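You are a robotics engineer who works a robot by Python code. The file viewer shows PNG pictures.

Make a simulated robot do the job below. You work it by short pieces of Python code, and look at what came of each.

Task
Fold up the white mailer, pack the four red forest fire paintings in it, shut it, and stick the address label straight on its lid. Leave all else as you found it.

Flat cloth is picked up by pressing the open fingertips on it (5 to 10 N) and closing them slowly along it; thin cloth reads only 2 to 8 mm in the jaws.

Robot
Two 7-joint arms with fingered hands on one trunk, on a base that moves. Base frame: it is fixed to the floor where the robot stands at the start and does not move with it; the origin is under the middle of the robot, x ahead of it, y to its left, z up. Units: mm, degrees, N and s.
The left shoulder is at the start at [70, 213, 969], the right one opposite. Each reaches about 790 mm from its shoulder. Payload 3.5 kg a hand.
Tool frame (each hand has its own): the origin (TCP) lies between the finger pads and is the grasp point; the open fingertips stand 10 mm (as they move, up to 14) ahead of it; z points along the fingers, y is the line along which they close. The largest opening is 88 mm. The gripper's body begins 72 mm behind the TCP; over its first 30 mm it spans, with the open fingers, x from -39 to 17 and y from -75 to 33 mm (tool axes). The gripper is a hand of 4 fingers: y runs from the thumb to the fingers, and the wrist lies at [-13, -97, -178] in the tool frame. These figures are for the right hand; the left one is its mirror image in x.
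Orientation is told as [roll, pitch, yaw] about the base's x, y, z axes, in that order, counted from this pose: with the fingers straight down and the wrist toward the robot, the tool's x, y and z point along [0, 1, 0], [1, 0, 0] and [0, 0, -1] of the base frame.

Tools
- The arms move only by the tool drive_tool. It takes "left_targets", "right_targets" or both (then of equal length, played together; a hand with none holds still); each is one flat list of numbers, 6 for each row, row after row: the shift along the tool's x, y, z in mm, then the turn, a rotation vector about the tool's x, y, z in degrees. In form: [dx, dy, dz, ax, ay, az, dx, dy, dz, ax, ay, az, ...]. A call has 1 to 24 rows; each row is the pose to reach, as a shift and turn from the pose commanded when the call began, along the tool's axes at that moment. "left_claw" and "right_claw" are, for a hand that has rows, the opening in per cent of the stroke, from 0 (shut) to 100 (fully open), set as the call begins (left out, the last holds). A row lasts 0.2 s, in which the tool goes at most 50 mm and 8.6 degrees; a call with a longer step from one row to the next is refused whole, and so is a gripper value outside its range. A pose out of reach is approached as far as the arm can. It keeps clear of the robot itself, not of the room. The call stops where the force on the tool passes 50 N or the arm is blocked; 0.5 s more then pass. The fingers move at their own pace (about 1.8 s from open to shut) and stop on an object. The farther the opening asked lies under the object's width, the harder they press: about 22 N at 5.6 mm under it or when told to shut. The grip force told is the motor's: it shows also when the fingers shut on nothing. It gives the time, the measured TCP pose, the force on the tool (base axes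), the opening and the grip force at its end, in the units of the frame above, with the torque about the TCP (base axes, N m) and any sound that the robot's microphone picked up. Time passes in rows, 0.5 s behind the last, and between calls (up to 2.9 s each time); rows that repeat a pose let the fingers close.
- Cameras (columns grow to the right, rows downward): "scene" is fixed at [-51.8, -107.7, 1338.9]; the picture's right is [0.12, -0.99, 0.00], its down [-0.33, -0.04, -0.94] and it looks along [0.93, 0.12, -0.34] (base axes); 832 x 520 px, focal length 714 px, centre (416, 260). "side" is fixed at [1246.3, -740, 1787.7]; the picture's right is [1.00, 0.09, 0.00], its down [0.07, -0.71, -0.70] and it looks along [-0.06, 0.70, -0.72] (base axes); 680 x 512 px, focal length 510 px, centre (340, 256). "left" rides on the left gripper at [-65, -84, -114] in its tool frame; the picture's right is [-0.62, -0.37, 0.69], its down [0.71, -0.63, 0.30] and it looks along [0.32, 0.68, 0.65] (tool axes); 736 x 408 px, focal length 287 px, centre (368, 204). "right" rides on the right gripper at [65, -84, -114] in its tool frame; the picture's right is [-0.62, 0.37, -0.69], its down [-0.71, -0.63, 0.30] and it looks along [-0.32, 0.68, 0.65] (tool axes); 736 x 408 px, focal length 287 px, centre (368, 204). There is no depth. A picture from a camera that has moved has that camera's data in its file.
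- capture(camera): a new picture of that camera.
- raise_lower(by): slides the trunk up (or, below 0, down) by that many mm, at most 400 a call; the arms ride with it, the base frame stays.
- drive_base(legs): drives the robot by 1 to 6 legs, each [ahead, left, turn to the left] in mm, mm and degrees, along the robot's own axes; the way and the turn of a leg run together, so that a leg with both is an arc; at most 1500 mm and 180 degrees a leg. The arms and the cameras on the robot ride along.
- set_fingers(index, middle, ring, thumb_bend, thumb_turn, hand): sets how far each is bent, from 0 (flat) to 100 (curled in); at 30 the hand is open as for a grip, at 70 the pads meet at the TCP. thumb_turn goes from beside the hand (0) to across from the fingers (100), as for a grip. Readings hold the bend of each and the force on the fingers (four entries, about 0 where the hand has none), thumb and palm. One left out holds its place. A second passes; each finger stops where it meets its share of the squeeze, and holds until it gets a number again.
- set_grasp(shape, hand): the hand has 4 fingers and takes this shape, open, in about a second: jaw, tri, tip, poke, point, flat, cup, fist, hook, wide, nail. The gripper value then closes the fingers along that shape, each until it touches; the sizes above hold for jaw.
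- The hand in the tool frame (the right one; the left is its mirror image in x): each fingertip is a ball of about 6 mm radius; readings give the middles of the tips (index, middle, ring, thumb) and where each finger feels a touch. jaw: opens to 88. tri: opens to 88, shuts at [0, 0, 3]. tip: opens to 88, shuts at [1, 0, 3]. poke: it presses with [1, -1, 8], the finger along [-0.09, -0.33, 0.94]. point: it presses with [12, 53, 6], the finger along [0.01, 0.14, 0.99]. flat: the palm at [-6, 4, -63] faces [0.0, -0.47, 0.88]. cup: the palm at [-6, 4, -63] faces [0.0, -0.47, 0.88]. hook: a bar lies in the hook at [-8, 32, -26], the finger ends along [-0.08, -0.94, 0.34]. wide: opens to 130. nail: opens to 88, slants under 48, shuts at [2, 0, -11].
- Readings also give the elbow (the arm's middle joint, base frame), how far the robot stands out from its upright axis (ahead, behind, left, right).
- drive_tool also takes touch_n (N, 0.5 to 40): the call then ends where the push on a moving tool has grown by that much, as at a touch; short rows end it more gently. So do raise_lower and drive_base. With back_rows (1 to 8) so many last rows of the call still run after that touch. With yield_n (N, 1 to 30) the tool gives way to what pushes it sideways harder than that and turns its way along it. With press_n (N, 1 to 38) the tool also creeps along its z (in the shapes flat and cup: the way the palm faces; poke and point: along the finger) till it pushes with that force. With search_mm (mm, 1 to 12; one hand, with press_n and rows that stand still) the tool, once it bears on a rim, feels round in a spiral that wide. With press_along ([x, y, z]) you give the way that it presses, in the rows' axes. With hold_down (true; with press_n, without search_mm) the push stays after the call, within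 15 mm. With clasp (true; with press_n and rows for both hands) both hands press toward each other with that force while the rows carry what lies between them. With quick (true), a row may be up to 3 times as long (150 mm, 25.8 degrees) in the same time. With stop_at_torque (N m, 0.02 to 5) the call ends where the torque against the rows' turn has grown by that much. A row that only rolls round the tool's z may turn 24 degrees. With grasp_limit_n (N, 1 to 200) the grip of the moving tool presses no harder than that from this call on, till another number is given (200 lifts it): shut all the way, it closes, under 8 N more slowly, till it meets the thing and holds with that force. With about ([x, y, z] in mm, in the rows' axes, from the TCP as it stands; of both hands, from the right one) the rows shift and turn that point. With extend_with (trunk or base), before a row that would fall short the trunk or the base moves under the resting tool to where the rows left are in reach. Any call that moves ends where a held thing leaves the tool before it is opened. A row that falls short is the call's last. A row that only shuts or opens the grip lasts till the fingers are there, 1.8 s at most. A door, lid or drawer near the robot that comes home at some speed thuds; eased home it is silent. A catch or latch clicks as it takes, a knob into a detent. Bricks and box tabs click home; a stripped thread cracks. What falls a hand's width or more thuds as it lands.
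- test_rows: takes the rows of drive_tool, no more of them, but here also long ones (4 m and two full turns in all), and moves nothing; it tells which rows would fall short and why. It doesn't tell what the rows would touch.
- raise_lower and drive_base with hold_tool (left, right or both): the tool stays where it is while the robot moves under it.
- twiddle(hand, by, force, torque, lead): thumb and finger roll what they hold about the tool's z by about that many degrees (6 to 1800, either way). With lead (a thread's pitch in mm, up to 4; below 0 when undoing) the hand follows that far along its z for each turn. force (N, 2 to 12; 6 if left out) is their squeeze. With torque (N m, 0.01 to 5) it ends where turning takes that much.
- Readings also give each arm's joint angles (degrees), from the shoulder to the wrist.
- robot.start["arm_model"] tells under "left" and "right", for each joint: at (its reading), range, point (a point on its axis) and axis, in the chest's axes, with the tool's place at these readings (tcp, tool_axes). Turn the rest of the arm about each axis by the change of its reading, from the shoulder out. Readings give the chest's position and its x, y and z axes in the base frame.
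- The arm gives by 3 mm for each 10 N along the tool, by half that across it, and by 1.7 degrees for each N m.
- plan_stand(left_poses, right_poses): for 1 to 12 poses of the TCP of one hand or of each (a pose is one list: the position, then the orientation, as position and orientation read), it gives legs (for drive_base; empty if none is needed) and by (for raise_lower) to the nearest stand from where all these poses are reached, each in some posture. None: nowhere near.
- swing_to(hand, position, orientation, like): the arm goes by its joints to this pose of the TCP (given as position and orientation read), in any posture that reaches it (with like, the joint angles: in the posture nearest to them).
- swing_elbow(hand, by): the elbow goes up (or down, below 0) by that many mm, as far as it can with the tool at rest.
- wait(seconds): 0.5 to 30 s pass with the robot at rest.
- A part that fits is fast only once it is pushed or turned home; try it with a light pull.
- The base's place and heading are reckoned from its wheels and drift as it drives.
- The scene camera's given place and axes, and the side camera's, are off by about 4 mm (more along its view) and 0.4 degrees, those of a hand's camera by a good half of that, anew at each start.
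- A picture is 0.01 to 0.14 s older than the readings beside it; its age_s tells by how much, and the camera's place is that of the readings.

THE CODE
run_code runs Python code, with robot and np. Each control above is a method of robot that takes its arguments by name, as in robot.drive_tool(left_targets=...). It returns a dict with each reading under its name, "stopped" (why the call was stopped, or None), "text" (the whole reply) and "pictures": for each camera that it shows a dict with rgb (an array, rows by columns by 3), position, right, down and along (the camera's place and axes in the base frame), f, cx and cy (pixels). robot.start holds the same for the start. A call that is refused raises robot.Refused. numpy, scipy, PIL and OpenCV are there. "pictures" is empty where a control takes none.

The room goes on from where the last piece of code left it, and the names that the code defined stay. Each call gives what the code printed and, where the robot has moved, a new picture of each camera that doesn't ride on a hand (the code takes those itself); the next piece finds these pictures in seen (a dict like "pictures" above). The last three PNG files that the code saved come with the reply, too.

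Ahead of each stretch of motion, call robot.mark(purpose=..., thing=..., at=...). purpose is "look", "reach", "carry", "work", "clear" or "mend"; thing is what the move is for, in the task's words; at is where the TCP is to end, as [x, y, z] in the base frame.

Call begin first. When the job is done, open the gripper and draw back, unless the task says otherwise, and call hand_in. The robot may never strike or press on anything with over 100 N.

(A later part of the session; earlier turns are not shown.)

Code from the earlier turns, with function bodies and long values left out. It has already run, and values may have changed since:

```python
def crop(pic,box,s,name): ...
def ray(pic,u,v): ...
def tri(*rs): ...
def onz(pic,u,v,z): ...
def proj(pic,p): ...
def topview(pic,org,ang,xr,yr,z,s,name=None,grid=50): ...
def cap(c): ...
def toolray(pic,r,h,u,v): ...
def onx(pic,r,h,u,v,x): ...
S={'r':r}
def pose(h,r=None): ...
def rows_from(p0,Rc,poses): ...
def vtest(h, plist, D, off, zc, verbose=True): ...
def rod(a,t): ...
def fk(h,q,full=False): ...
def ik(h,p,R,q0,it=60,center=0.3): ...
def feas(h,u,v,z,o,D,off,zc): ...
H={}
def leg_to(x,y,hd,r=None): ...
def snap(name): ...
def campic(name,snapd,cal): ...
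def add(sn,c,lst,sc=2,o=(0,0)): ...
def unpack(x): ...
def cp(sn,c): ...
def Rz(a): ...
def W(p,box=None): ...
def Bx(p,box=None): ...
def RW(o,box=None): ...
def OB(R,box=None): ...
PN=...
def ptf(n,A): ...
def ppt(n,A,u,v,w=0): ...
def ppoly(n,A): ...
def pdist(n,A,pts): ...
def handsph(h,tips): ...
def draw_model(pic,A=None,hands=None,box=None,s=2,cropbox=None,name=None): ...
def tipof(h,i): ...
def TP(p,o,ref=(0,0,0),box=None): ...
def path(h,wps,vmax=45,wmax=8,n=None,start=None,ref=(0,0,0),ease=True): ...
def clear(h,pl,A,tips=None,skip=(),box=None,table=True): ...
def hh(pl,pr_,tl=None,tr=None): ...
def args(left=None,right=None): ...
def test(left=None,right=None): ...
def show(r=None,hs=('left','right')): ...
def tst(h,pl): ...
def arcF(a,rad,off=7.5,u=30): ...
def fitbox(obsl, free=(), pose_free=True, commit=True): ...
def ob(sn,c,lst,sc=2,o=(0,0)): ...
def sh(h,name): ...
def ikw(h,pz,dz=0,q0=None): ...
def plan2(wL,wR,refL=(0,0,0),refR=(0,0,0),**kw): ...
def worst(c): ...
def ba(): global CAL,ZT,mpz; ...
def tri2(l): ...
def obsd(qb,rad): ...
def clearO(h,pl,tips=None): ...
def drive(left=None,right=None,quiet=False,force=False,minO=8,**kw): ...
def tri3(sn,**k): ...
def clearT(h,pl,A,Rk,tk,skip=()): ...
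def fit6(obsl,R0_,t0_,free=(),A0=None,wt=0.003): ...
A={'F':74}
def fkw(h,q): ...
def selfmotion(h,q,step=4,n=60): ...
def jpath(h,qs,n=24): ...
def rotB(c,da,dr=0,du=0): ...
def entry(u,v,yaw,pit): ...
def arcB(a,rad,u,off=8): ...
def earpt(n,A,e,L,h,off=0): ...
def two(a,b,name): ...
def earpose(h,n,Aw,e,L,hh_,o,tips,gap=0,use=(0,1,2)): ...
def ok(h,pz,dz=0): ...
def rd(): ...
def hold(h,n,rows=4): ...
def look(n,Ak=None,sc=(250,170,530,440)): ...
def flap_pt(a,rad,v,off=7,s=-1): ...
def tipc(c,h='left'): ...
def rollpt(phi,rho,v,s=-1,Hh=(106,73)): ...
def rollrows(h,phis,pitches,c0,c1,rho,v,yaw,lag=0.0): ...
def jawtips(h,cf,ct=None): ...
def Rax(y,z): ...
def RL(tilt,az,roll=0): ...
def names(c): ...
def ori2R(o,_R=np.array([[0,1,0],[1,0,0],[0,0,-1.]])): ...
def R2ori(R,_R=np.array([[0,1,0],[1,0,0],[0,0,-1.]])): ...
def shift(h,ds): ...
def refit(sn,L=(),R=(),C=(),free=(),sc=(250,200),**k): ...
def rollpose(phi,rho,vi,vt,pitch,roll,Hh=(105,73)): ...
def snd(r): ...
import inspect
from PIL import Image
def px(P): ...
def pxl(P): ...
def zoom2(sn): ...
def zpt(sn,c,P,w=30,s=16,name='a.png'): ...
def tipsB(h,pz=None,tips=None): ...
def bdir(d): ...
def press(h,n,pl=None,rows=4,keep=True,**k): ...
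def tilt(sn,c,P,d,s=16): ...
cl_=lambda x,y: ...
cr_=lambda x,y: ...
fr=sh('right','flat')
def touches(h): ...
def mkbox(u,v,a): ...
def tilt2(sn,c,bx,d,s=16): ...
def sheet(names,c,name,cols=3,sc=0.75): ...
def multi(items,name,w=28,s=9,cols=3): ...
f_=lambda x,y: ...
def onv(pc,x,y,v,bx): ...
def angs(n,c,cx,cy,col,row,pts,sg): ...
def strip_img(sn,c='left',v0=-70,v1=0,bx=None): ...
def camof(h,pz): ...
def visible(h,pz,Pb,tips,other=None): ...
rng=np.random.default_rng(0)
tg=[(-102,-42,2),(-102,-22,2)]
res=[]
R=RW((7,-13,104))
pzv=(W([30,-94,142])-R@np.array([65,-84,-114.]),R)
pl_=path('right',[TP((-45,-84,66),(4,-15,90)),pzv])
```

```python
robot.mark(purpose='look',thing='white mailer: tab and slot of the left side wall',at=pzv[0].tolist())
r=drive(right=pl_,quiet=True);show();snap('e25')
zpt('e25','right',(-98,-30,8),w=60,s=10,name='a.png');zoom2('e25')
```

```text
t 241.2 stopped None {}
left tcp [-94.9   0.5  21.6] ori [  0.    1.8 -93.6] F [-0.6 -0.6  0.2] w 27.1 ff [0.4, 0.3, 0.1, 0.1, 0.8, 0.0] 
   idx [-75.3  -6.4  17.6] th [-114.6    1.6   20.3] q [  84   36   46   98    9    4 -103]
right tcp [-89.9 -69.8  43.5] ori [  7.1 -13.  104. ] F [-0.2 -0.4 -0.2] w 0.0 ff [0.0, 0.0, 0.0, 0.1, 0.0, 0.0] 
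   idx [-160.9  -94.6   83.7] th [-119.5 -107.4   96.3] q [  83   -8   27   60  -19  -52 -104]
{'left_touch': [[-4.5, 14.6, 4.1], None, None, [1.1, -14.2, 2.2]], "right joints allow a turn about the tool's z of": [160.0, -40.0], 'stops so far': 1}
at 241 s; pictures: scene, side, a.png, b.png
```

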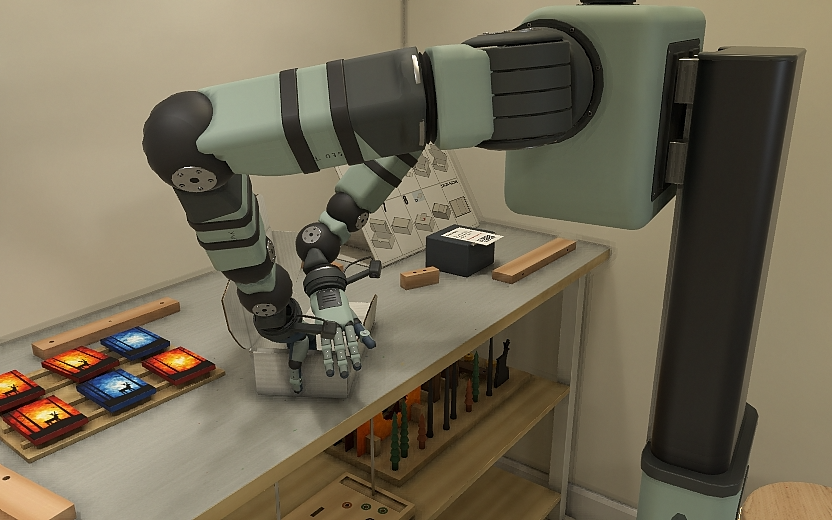

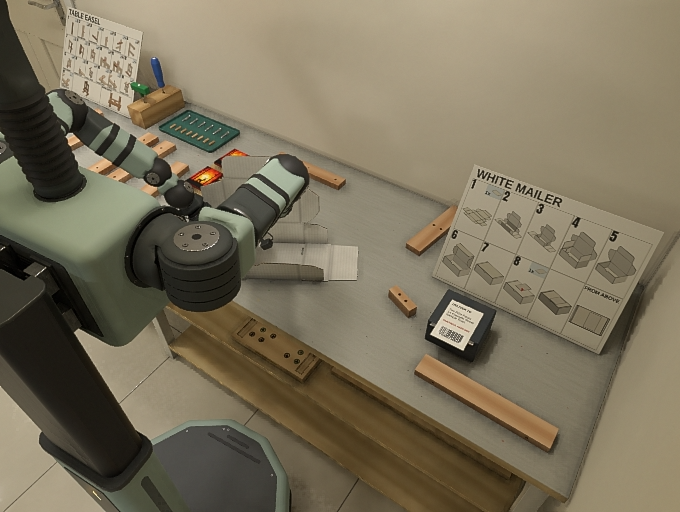

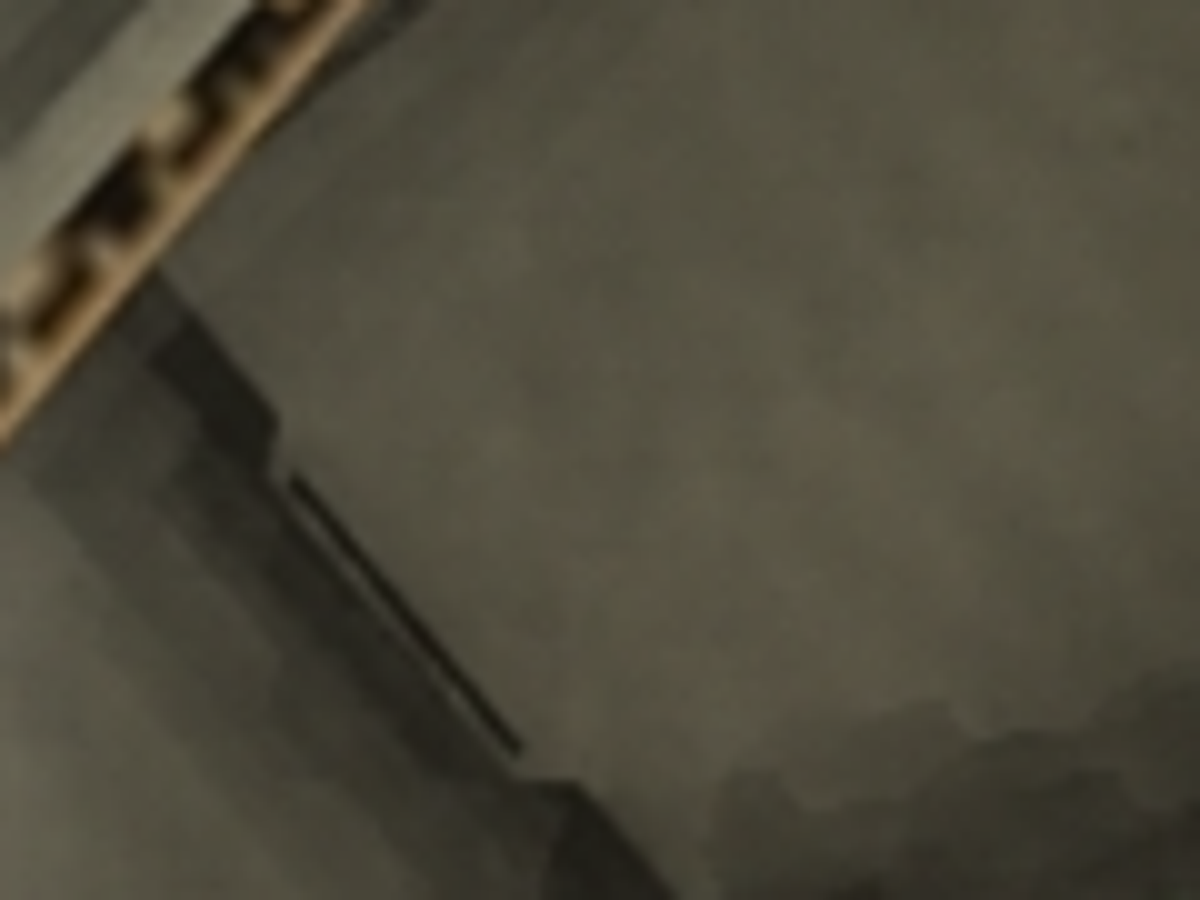

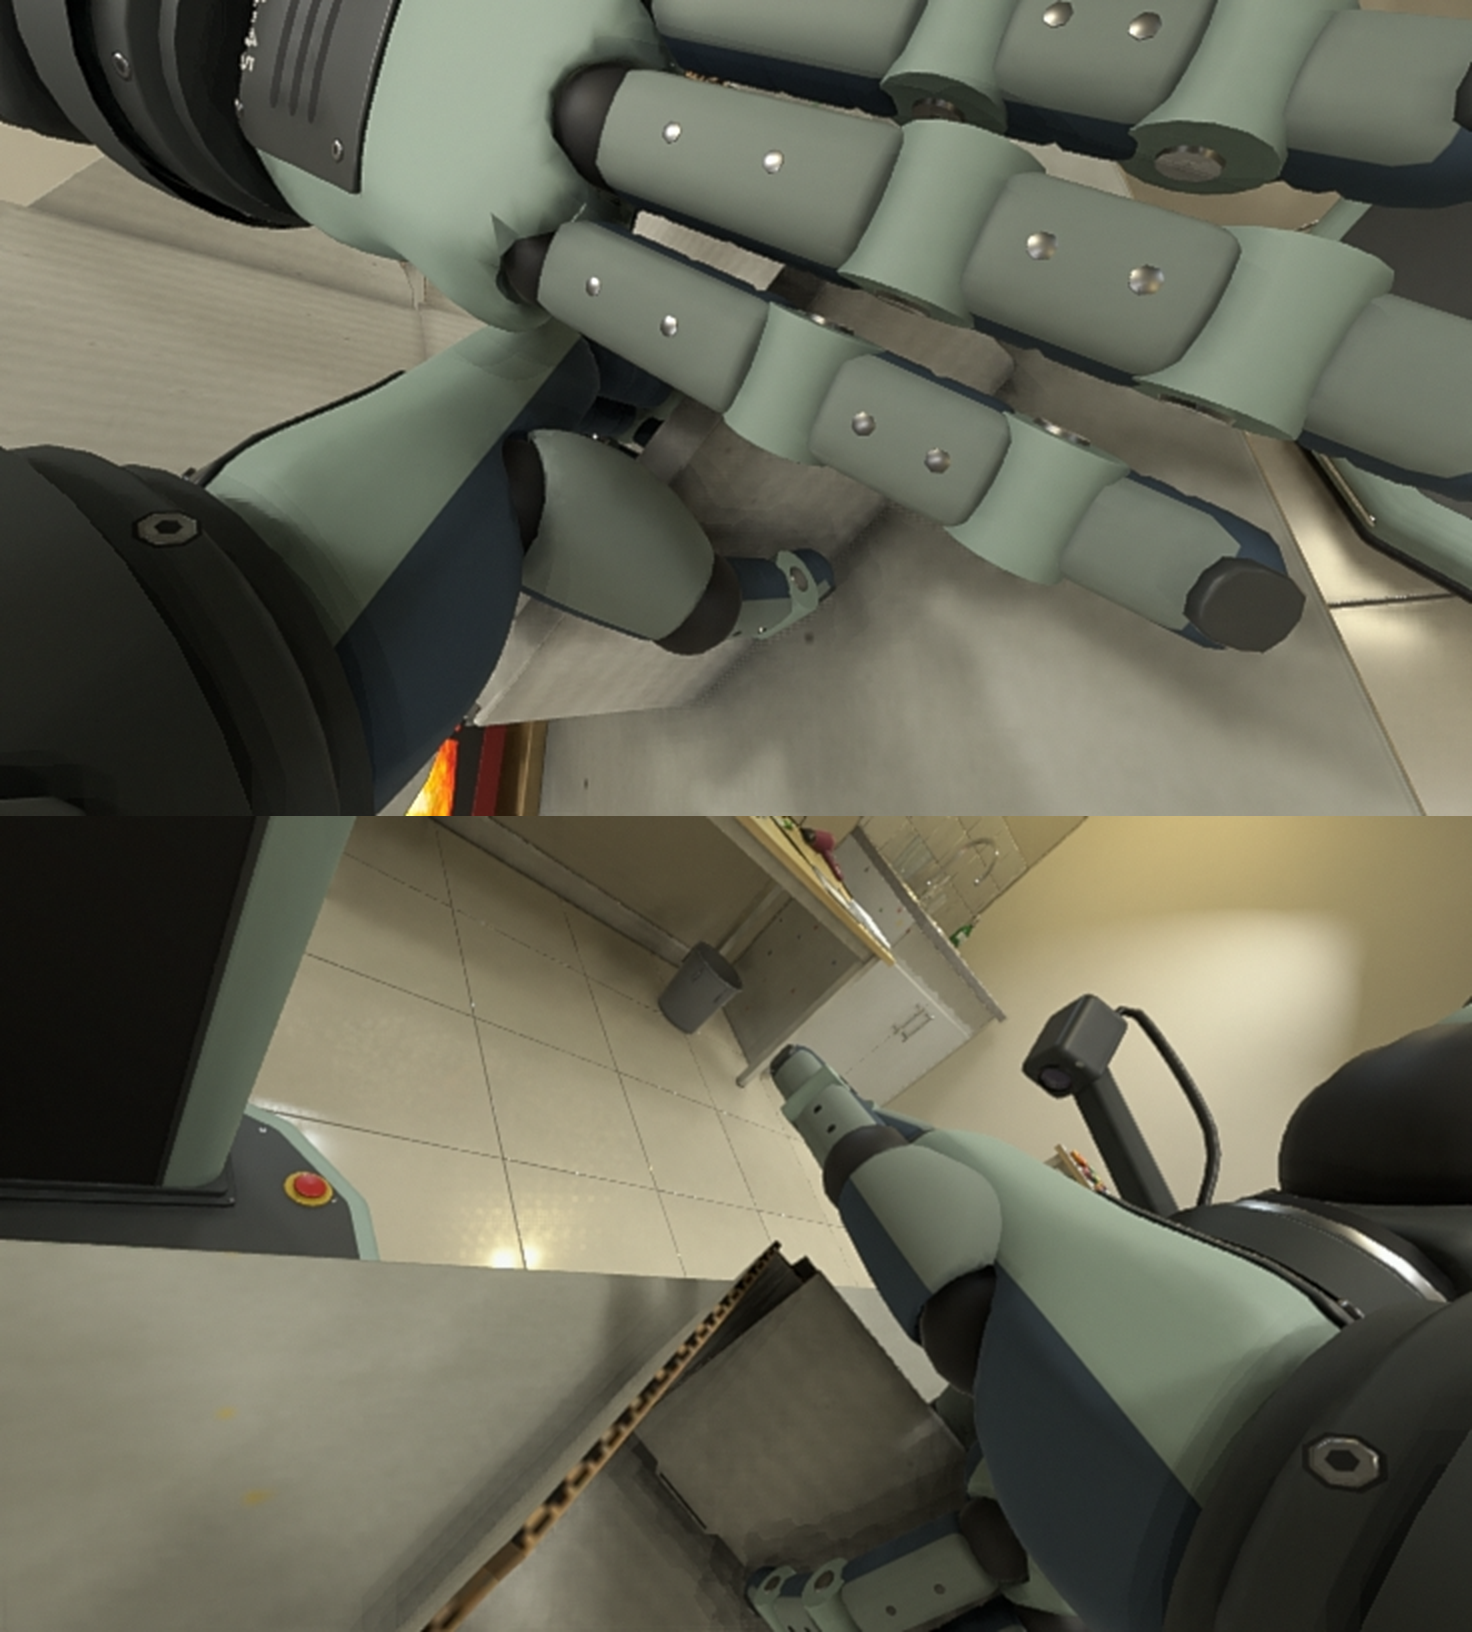

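```python
robot.mark(purpose='work',thing='white mailer: push the left inner panel home',at=W([-106,0,22]).tolist())
pl_=path('left',[TP((-107,2,22),(0,0,-90))],n=3);pl_+=[pl_[-1]]*3
r=drive(left=pl_,quiet=True,left_claw=0);show();snd(r);print(touches('left'));snap('e26')
def enh(im,lo=15,hi=130):
    a=np.asarray(im).astype(float);return Image.fromarray((np.clip((a-lo)/(hi-lo),0,1)**.8*255).astype(np.uint8))
enh(zpt('e26','right',(-102,-32,8),w=45,s=14,name=None)[0]).save('a.png')
draw_model(cp('e26','right'),dict(A,tl=88,il=92,ol=90),s=5,cropbox=(260,190,540,408),name='b.png')
```

```text
t 242.8 stopped None {}
left tcp [-105.9    2.2   21.4] ori [  0.    0.1 -89.8] F [-0.9  0.2 -0.2] w 13.0 ff [10.3, 4.7, 1.1, 0.1, 15.9, 0.0] 
   idx [-96.4  -3.2  19.3] th [-112.8    1.6   21.9] q [  83   39   46  100    6    6 -103]
right tcp [-90.  -70.3  43.7] ori [  7.  -13.  103.9] F [0.2 0.4 0.3] w 0.0 ff [0.0, 0.1, 0.1, 0.0, 0.0, 0.0] 
   idx [-161.   -95.    83.8] th [-119.6 -107.9   96.4] q [  83   -7   27   61  -19  -52 -104]
{'left_mean force': [0.04, -0.19, 0.12], 'left_touch': [[-5.6, 6.8, 1.8], [9.1, 7.1, 2.3], [22.1, 5.0, -1.5], [0.4, -2.8, 0.0]], 'right_mean force': [0.16, 0.09, 0.16], "left joints allow a turn about the tool's z of": [130.0, -80.0], 'stops so far': 1}
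SOUND: []
[[-99.1, -3.3, 19.5], [-98.8, 11.4, 19.0], [-101.0, 24.3, 22.9], [-108.7, 2.6, 21.4]]
at 243 s; pictures: scene, side, a.png, b.png
```

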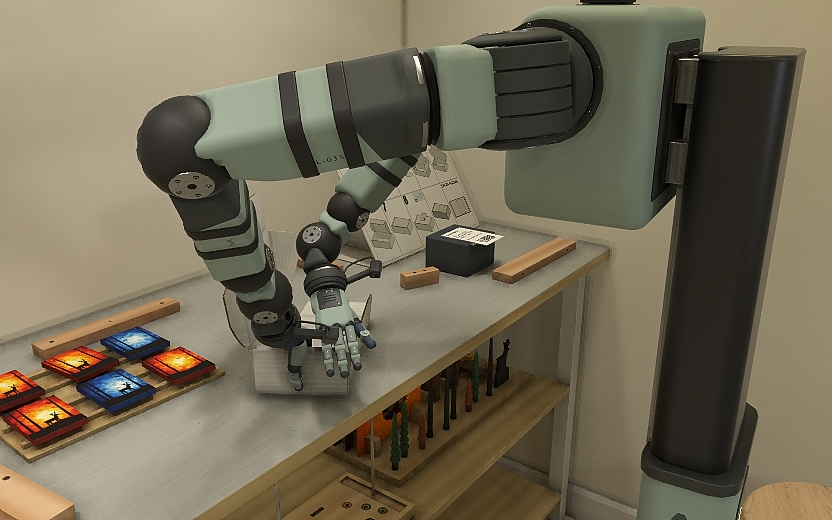

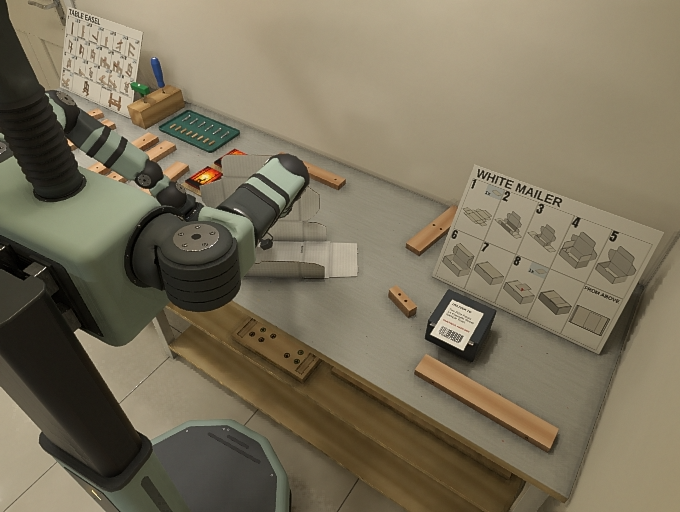

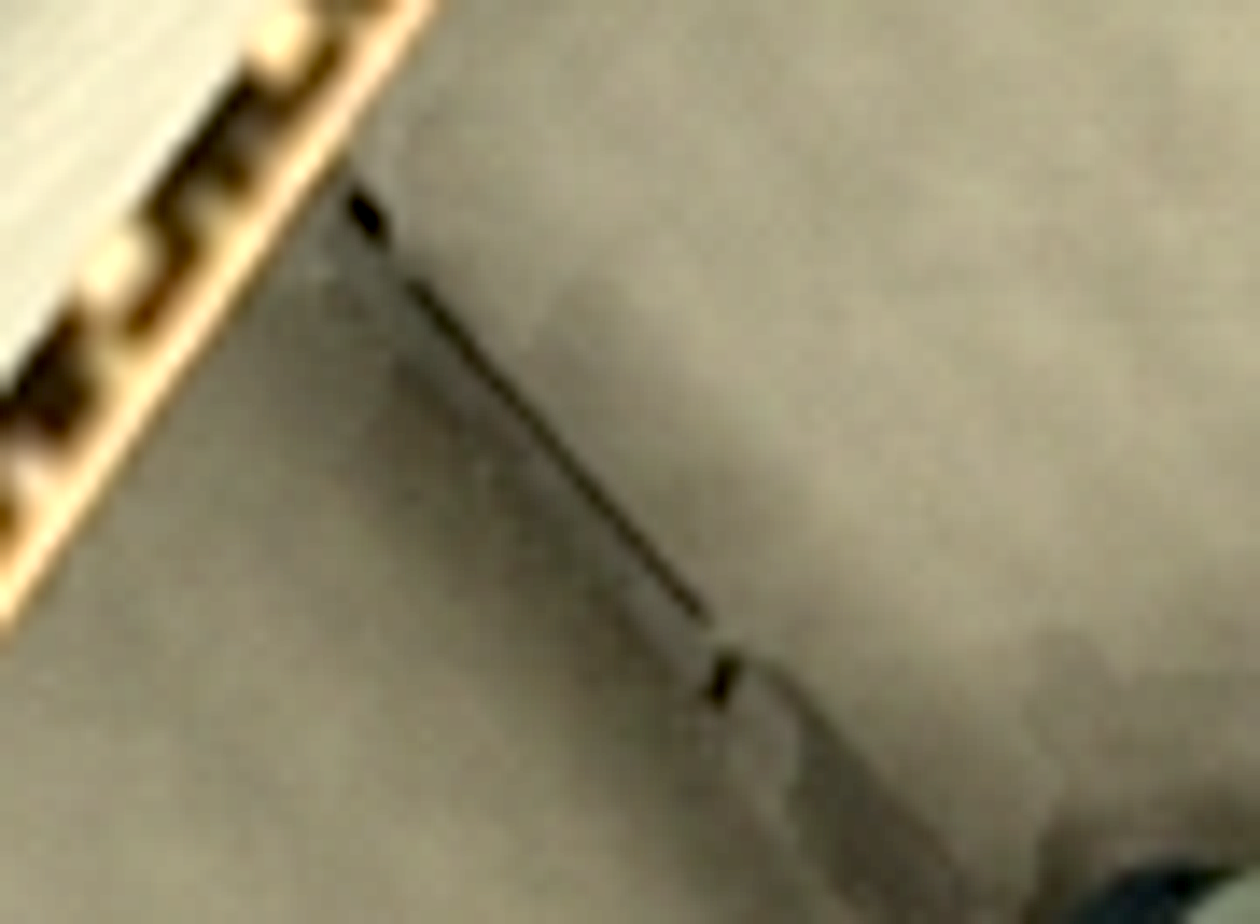

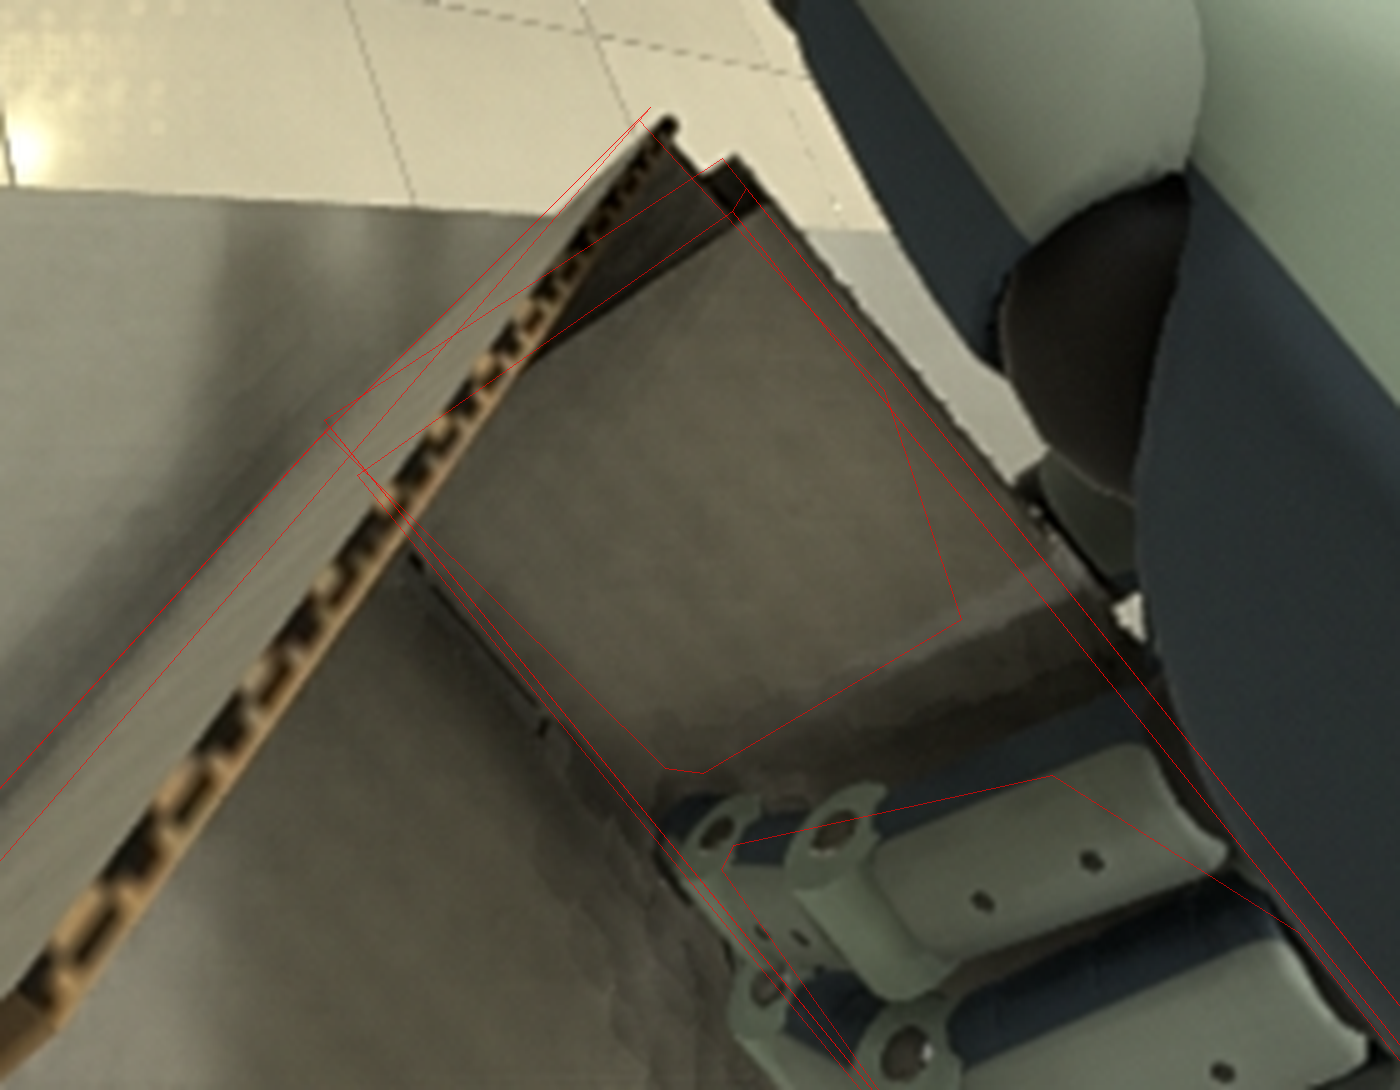

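```python
snap('f0')
import inspect
print(S['r'].keys())
show()
print(A)
from PIL import Image
Image.fromarray(H['f0']['right']['rgb']).resize((1472,816),Image.LANCZOS).save('a.png')
Image.fromarray(H['f0']['left']['rgb']).resize((1472,816),Image.LANCZOS).save('b.png')
Image.fromarray(H['f0']['scene']['rgb']).resize((1664,1040),Image.LANCZOS).save('c.png')
```

```text
dict_keys(['stopped', 'text', 'clock', 'left_position', 'left_orientation', 'left_contact_force', 'left_mean force', 'left_torque', 'left_width', 'left_gripper_force', 'left_shape', 'left_bend', 'left_finger forces', 'left_fingertips', 'left_touch', 'left_joint angles', 'left_elbow', 'right_position', 'right_orientation', 'right_contact_force', 'right_mean force', 'right_torque', 'right_width', 'right_gripper_force', 'right_shape', 'right_bend', 'right_finger forces', 'right_fingertips', 'right_joint angles', 'right_elbow', "left joints allow a turn about the tool's z of", 'trunk travel left (down, up)', 'robot x, y, heading', 'stands out', 'chest position', 'chest axes', 'stops so far', 'pictures'])
t 242.8 stopped None {}
left tcp [-105.9    2.2   21.4] ori [  0.    0.1 -89.8] F [-0.9  0.2 -0.2] w 13.0 ff [10.3, 4.7, 1.1, 0.1, 15.9, 0.0] 
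   idx [-96.4  -3.2  19.3] th [-112.8    1.6   21.9] q [  83   39   46  100    6    6 -103]
right tcp [-90.  -70.3  43.7] ori [  7.  -13.  103.9] F [0.2 0.4 0.3] w 0.0 ff [0.0, 0.1, 0.1, 0.0, 0.0, 0.0] 
   idx [-161.   -95.    83.8] th [-119.6 -107.9   96.4] q [  83   -7   27   61  -19  -52 -104]
{'left_mean force': [0.04, -0.19, 0.12], 'left_touch': [[-5.6, 6.8, 1.8], [9.1, 7.1, 2.3], [22.1, 5.0, -1.5], [0.4, -2.8, 0.0]], 'right_mean force': [0.16, 0.09, 0.16], "left joints allow a turn about the tool's z of": [130.0, -80.0], 'stops so far': 1}
{'F': np.float64(81.44812224974532), 'B': 85, 'lid': np.float64(0.24493307634658182), 'wr': np.float64(26.863528545045526), 'tuck': 0, 'wl': np.float64(2.0352557030992786), 'eBl': 90, 'eFl': 90, 'ol': np.float64(89.0535874568766), 'tl': 78, 'il': 84}
at 243 s; pictures: a.png, b.png, c.png
```

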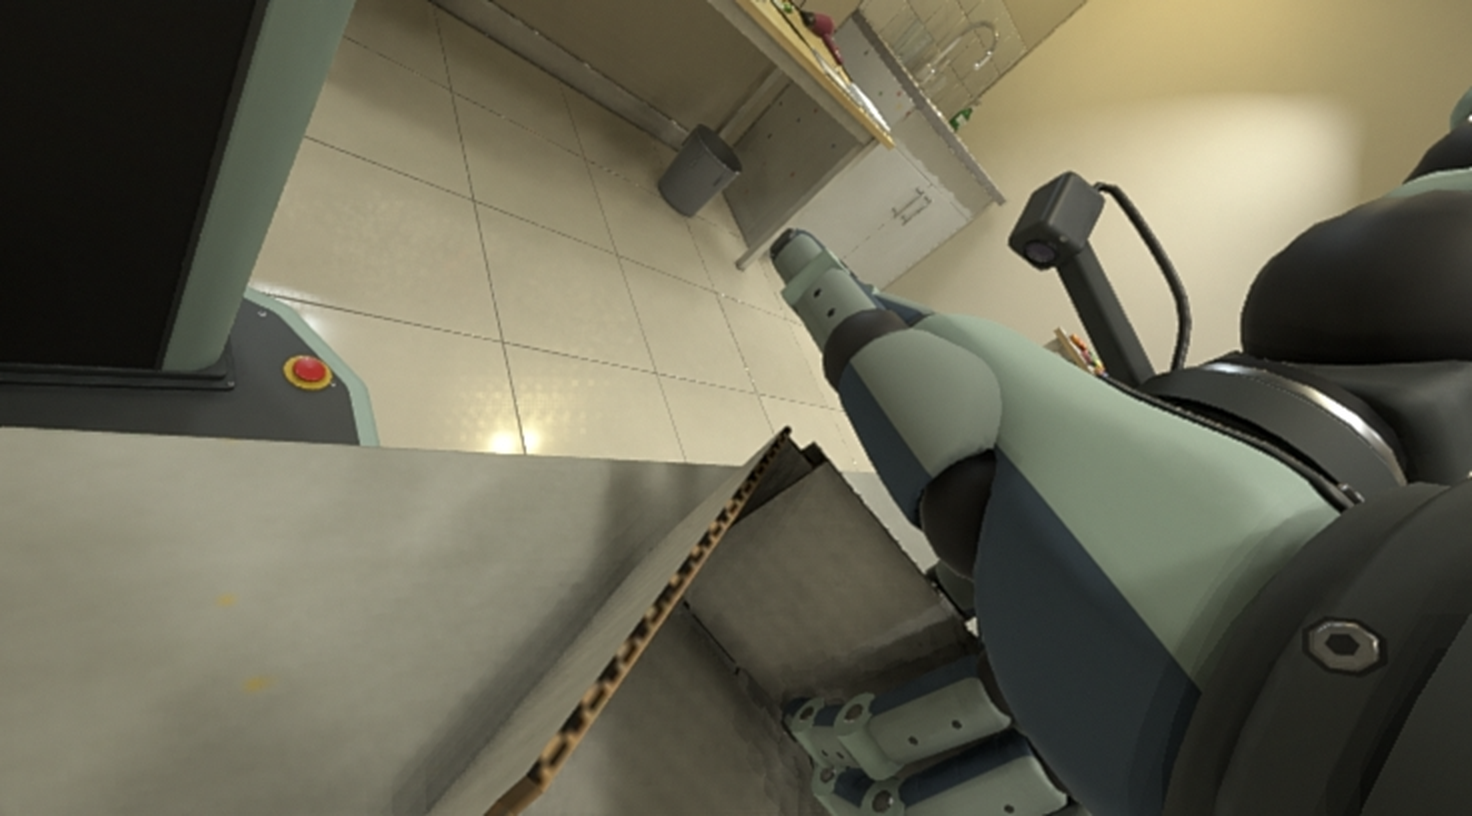

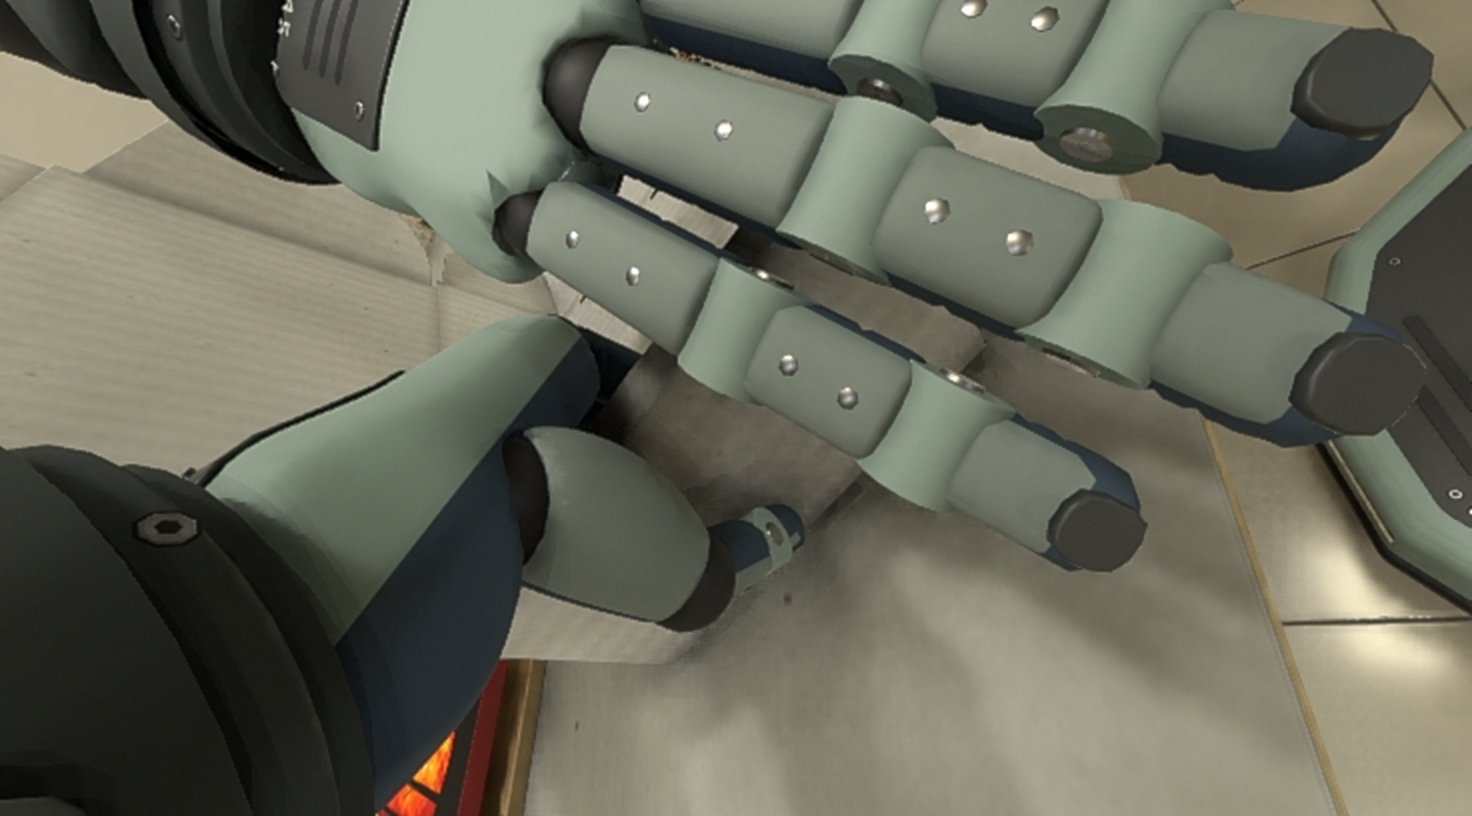

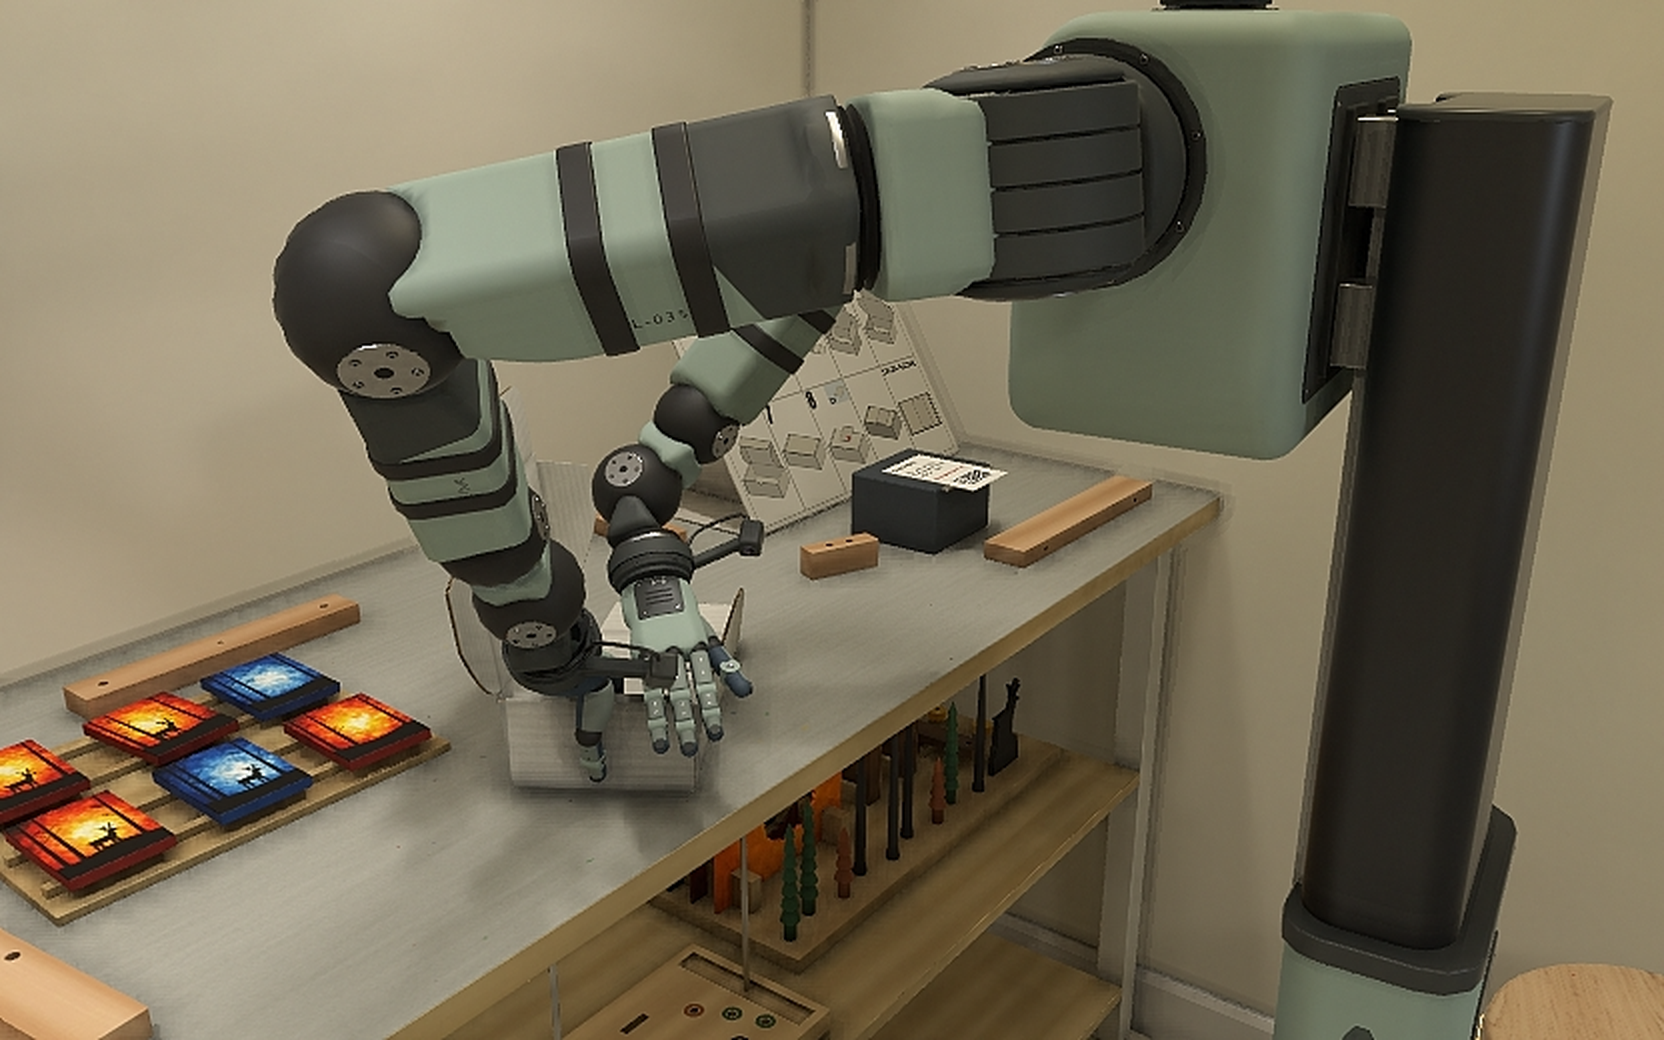

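```python
im=H['f0']['right']
print(Bx(im['position']))
print(S['r']['text'][:3000])
import cv2
def cz(rgb,x0,y0,x1,y1,s,g=0.6):
    c=rgb[y0:y1,x0:x1].astype(float)
    lo,hi=np.percentile(c,0.5),np.percentile(c,99)
    c=np.clip((c-lo)/(hi-lo),0,1)**g*255
    return Image.fromarray(c.astype(np.uint8)).resize(((x1-x0)*s,(y1-y0)*s),Image.BICUBIC)
cz(im['rgb'],325,280,425,380,10).save('a.png')
cz(im['rgb'],350,200,450,290,10).save('b.png')
```

```text
[ 26.4 -93.  141.2]
clock: 242.8
left_position: [863.2, 166.1, 821.6]
left_orientation: [0.0, 0.1, -0.4]
left_contact_force: [-0.9, 0.2, -0.2]
left_mean force: [0.04, -0.19, 0.12]
left_torque: [-0.03, -0.02, -0.02]
left_width: 13.0
left_gripper_force: 21.8
left_shape: jaw
left_bend: [68.0, 67.0, 66.0, 65.0, 100.0]
left_finger forces: [10.3, 4.7, 1.1, 0.1, 15.9, 0.0]
left_fingertips: [[-5.5, 9.5, 2.0], [8.9, 10.9, 2.2], [23.0, 11.9, 0.0], [-0.6, -6.9, -0.5]]
left_touch: [[-5.6, 6.8, 1.8], [9.1, 7.1, 2.3], [22.1, 5.0, -1.5], [0.4, -2.8, 0.0]]
left_joint angles: [83.4, 39.0, 46.0, 100.0, 6.1, 6.1, -103.0]
left_elbow: [572.0, 176.0, 1222.7]
right_position: [878.3, 93.4, 843.9]
right_orientation: [7.0, -13.0, -166.7]
right_contact_force: [0.2, 0.4, 0.3]
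right_mean force: [0.16, 0.09, 0.16]
right_torque: [0.0, -0.03, -0.01]
right_width: 0.0
right_gripper_force: 0.1
right_shape: flat
right_bend: [0.0, 0.0, 0.0, 32.0, 0.0]
right_finger forces: [0.0, 0.1, 0.1, 0.0, 0.0, 0.0]
right_fingertips: [[9.6, 82.0, -21.3], [-9.4, 89.5, -15.9], [-28.7, 82.3, -19.8], [34.4, 48.7, -39.0]]
right_joint angles: [83.3, -7.4, 27.4, 60.9, -19.0, -52.2, -103.8]
right_elbow: [1078.7, -19.3, 1210.9]
left joints allow a turn about the tool's z of: [130.0, -80.0]
trunk travel left (down, up): [-834.0, 6.0]
robot x, y, heading: [775.2, -269.0, 64.0]
stands out: [538.0, 265.0, 462.0, 271.0]
chest position: [780.0, -267.4, 1271.3]
chest axes: [[0.4398, 0.8981, -0.0036], [-0.8981, 0.4398, -0.0011], [0.0006, 0.0037, 1.0]]
stops so far: 1
at 243 s; pictures: a.png, b.png
```

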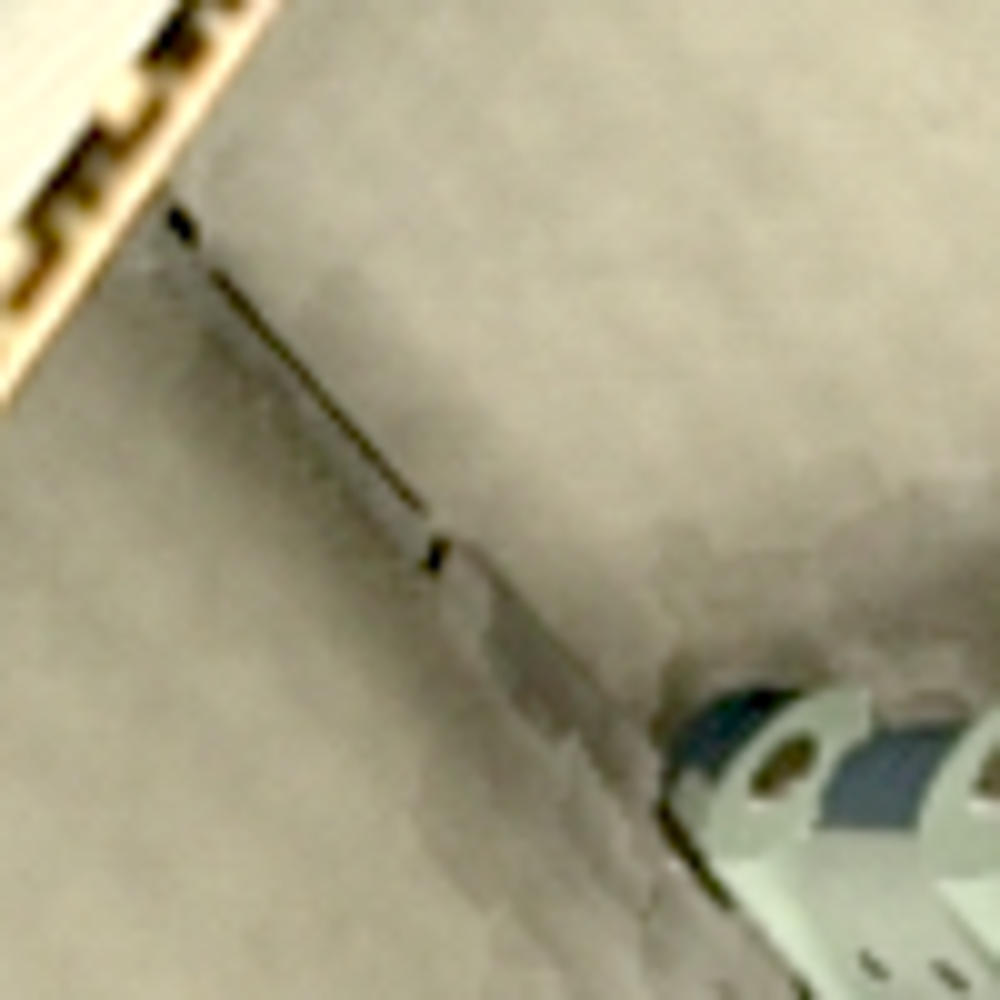

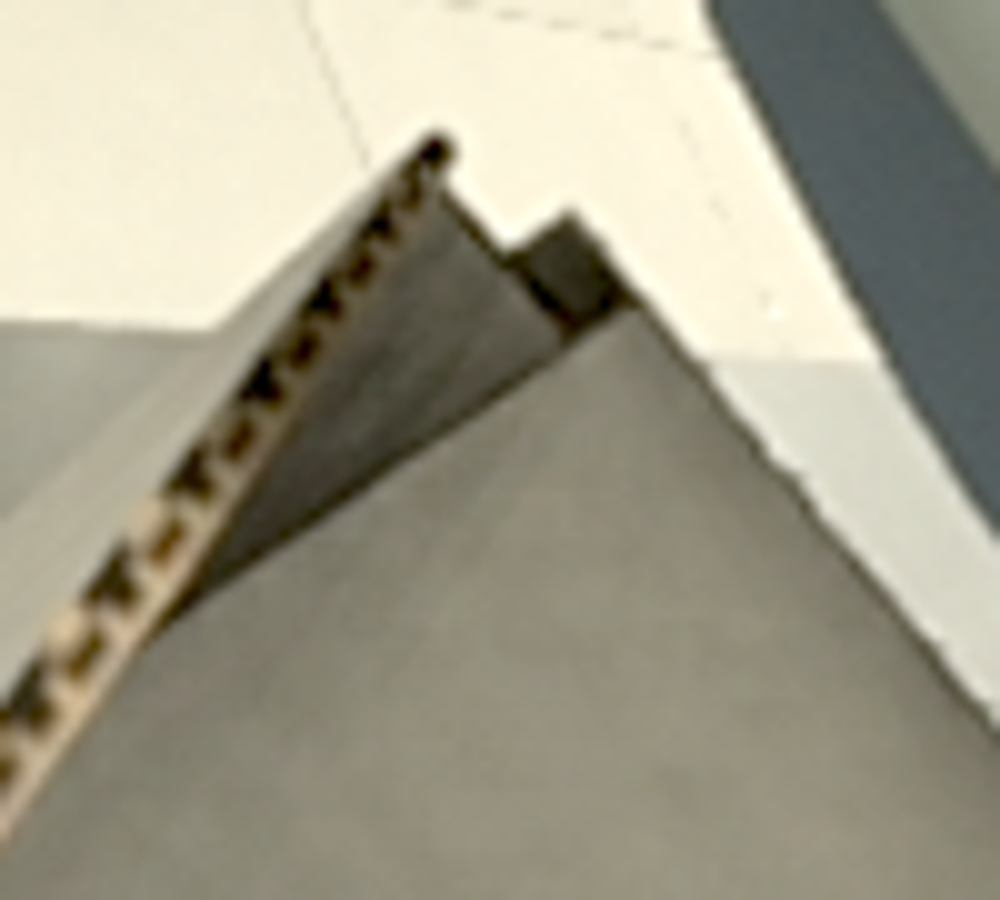

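```python
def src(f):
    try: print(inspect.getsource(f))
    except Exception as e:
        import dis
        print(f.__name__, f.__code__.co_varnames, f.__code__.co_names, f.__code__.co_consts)
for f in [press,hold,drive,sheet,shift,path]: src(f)
print(list(H.keys()))
for k,v in PN.items(): print(k,v)
```

```text
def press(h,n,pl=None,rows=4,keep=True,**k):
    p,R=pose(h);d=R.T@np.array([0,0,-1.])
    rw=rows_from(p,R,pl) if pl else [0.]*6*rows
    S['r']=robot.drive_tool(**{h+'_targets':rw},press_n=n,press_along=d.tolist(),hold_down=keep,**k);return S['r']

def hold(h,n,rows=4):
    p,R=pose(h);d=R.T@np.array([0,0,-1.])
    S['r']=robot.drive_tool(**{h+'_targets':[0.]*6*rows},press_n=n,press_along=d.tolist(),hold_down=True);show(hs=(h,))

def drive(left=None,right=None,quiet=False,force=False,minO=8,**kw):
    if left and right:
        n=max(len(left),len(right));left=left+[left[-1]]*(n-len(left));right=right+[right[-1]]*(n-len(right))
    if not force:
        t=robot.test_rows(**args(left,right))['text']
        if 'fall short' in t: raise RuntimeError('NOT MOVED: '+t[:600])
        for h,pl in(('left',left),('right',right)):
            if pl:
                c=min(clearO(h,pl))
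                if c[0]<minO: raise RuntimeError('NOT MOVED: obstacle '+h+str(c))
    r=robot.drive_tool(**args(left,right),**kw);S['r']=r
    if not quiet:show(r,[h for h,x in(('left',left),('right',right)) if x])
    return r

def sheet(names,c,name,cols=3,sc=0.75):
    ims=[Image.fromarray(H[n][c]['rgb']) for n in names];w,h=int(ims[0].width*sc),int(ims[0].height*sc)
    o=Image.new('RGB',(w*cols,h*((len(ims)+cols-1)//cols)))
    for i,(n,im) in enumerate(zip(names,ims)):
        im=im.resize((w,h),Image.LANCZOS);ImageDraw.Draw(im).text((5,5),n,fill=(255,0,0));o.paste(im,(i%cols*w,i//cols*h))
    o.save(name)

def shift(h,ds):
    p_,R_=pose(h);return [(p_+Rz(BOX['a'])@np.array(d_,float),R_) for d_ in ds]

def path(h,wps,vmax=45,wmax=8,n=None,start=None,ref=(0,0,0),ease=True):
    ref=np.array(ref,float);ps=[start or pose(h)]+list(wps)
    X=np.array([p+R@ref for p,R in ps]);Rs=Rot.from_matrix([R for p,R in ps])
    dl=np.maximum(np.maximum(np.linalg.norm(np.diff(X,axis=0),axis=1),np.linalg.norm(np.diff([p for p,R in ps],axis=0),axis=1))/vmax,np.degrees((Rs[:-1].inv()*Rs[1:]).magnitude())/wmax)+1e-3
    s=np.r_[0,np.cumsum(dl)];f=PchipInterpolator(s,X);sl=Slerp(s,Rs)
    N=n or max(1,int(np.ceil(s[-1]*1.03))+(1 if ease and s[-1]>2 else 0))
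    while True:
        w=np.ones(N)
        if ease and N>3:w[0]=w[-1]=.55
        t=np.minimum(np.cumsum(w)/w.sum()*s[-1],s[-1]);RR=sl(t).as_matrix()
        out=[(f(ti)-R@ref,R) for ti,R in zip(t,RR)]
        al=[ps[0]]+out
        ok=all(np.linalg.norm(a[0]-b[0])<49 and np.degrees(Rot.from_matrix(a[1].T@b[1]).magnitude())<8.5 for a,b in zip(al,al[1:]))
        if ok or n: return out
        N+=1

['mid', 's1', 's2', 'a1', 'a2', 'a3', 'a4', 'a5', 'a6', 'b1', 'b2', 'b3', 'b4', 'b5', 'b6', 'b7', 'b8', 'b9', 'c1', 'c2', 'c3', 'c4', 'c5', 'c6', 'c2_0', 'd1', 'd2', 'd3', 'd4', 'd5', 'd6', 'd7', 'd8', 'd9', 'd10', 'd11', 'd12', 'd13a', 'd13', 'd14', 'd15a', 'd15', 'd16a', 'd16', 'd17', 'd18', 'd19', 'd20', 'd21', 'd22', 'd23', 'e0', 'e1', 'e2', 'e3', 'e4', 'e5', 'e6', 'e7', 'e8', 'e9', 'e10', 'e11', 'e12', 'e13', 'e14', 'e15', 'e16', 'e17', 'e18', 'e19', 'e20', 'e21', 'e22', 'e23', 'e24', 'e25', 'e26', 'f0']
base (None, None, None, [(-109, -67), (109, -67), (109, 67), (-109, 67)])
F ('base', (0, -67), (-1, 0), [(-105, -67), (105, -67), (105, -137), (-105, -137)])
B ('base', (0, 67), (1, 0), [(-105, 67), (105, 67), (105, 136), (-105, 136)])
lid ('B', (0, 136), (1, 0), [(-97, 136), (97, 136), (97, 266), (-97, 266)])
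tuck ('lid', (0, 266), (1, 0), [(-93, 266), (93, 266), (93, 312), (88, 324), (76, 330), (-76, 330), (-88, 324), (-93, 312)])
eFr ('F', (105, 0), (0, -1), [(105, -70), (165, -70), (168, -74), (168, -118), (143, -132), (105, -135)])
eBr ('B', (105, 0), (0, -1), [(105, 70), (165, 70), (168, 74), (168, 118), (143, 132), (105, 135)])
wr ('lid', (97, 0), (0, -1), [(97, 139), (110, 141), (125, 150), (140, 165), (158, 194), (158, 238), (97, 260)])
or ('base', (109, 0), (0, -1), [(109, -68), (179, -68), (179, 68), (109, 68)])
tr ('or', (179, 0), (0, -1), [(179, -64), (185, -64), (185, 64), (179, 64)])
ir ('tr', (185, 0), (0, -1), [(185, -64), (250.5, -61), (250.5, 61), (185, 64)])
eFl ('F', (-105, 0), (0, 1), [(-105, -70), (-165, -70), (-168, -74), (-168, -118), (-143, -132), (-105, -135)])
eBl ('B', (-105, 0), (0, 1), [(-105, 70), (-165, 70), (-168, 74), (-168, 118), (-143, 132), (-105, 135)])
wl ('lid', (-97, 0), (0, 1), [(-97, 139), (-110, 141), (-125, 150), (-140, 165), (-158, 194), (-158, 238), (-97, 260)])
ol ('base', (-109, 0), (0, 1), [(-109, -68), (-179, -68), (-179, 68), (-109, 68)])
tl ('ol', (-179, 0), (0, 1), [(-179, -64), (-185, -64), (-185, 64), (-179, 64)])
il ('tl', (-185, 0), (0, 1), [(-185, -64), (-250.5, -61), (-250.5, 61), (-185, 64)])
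at 243 s; pictures: none, as the robot has not moved
```

```python
rgb=H['s1']['scene']['rgb'] if 'scene' in H['s1'] else None
print([ (k,list(H[k].keys())) for k in ['mid','s1','s2','a1']])
st=robot.start['pictures']
Image.fromarray(st['scene']['rgb'][100:280,290:500]).resize((1470,1260),Image.LANCZOS).save('a.png')
sheet(['mid','s1','s2','a1','a2','a3','a4','a5','a6'],'right','b.png',3,0.7)
```

```text
[('mid', ['r', 'left', 'right', 'scene', 'side']), ('s1', ['r', 'left', 'right', 'scene', 'side']), ('s2', ['r', 'left', 'right', 'scene', 'side']), ('a1', ['r', 'left', 'right', 'scene', 'side'])]
at 243 s; pictures: a.png, b.png
```

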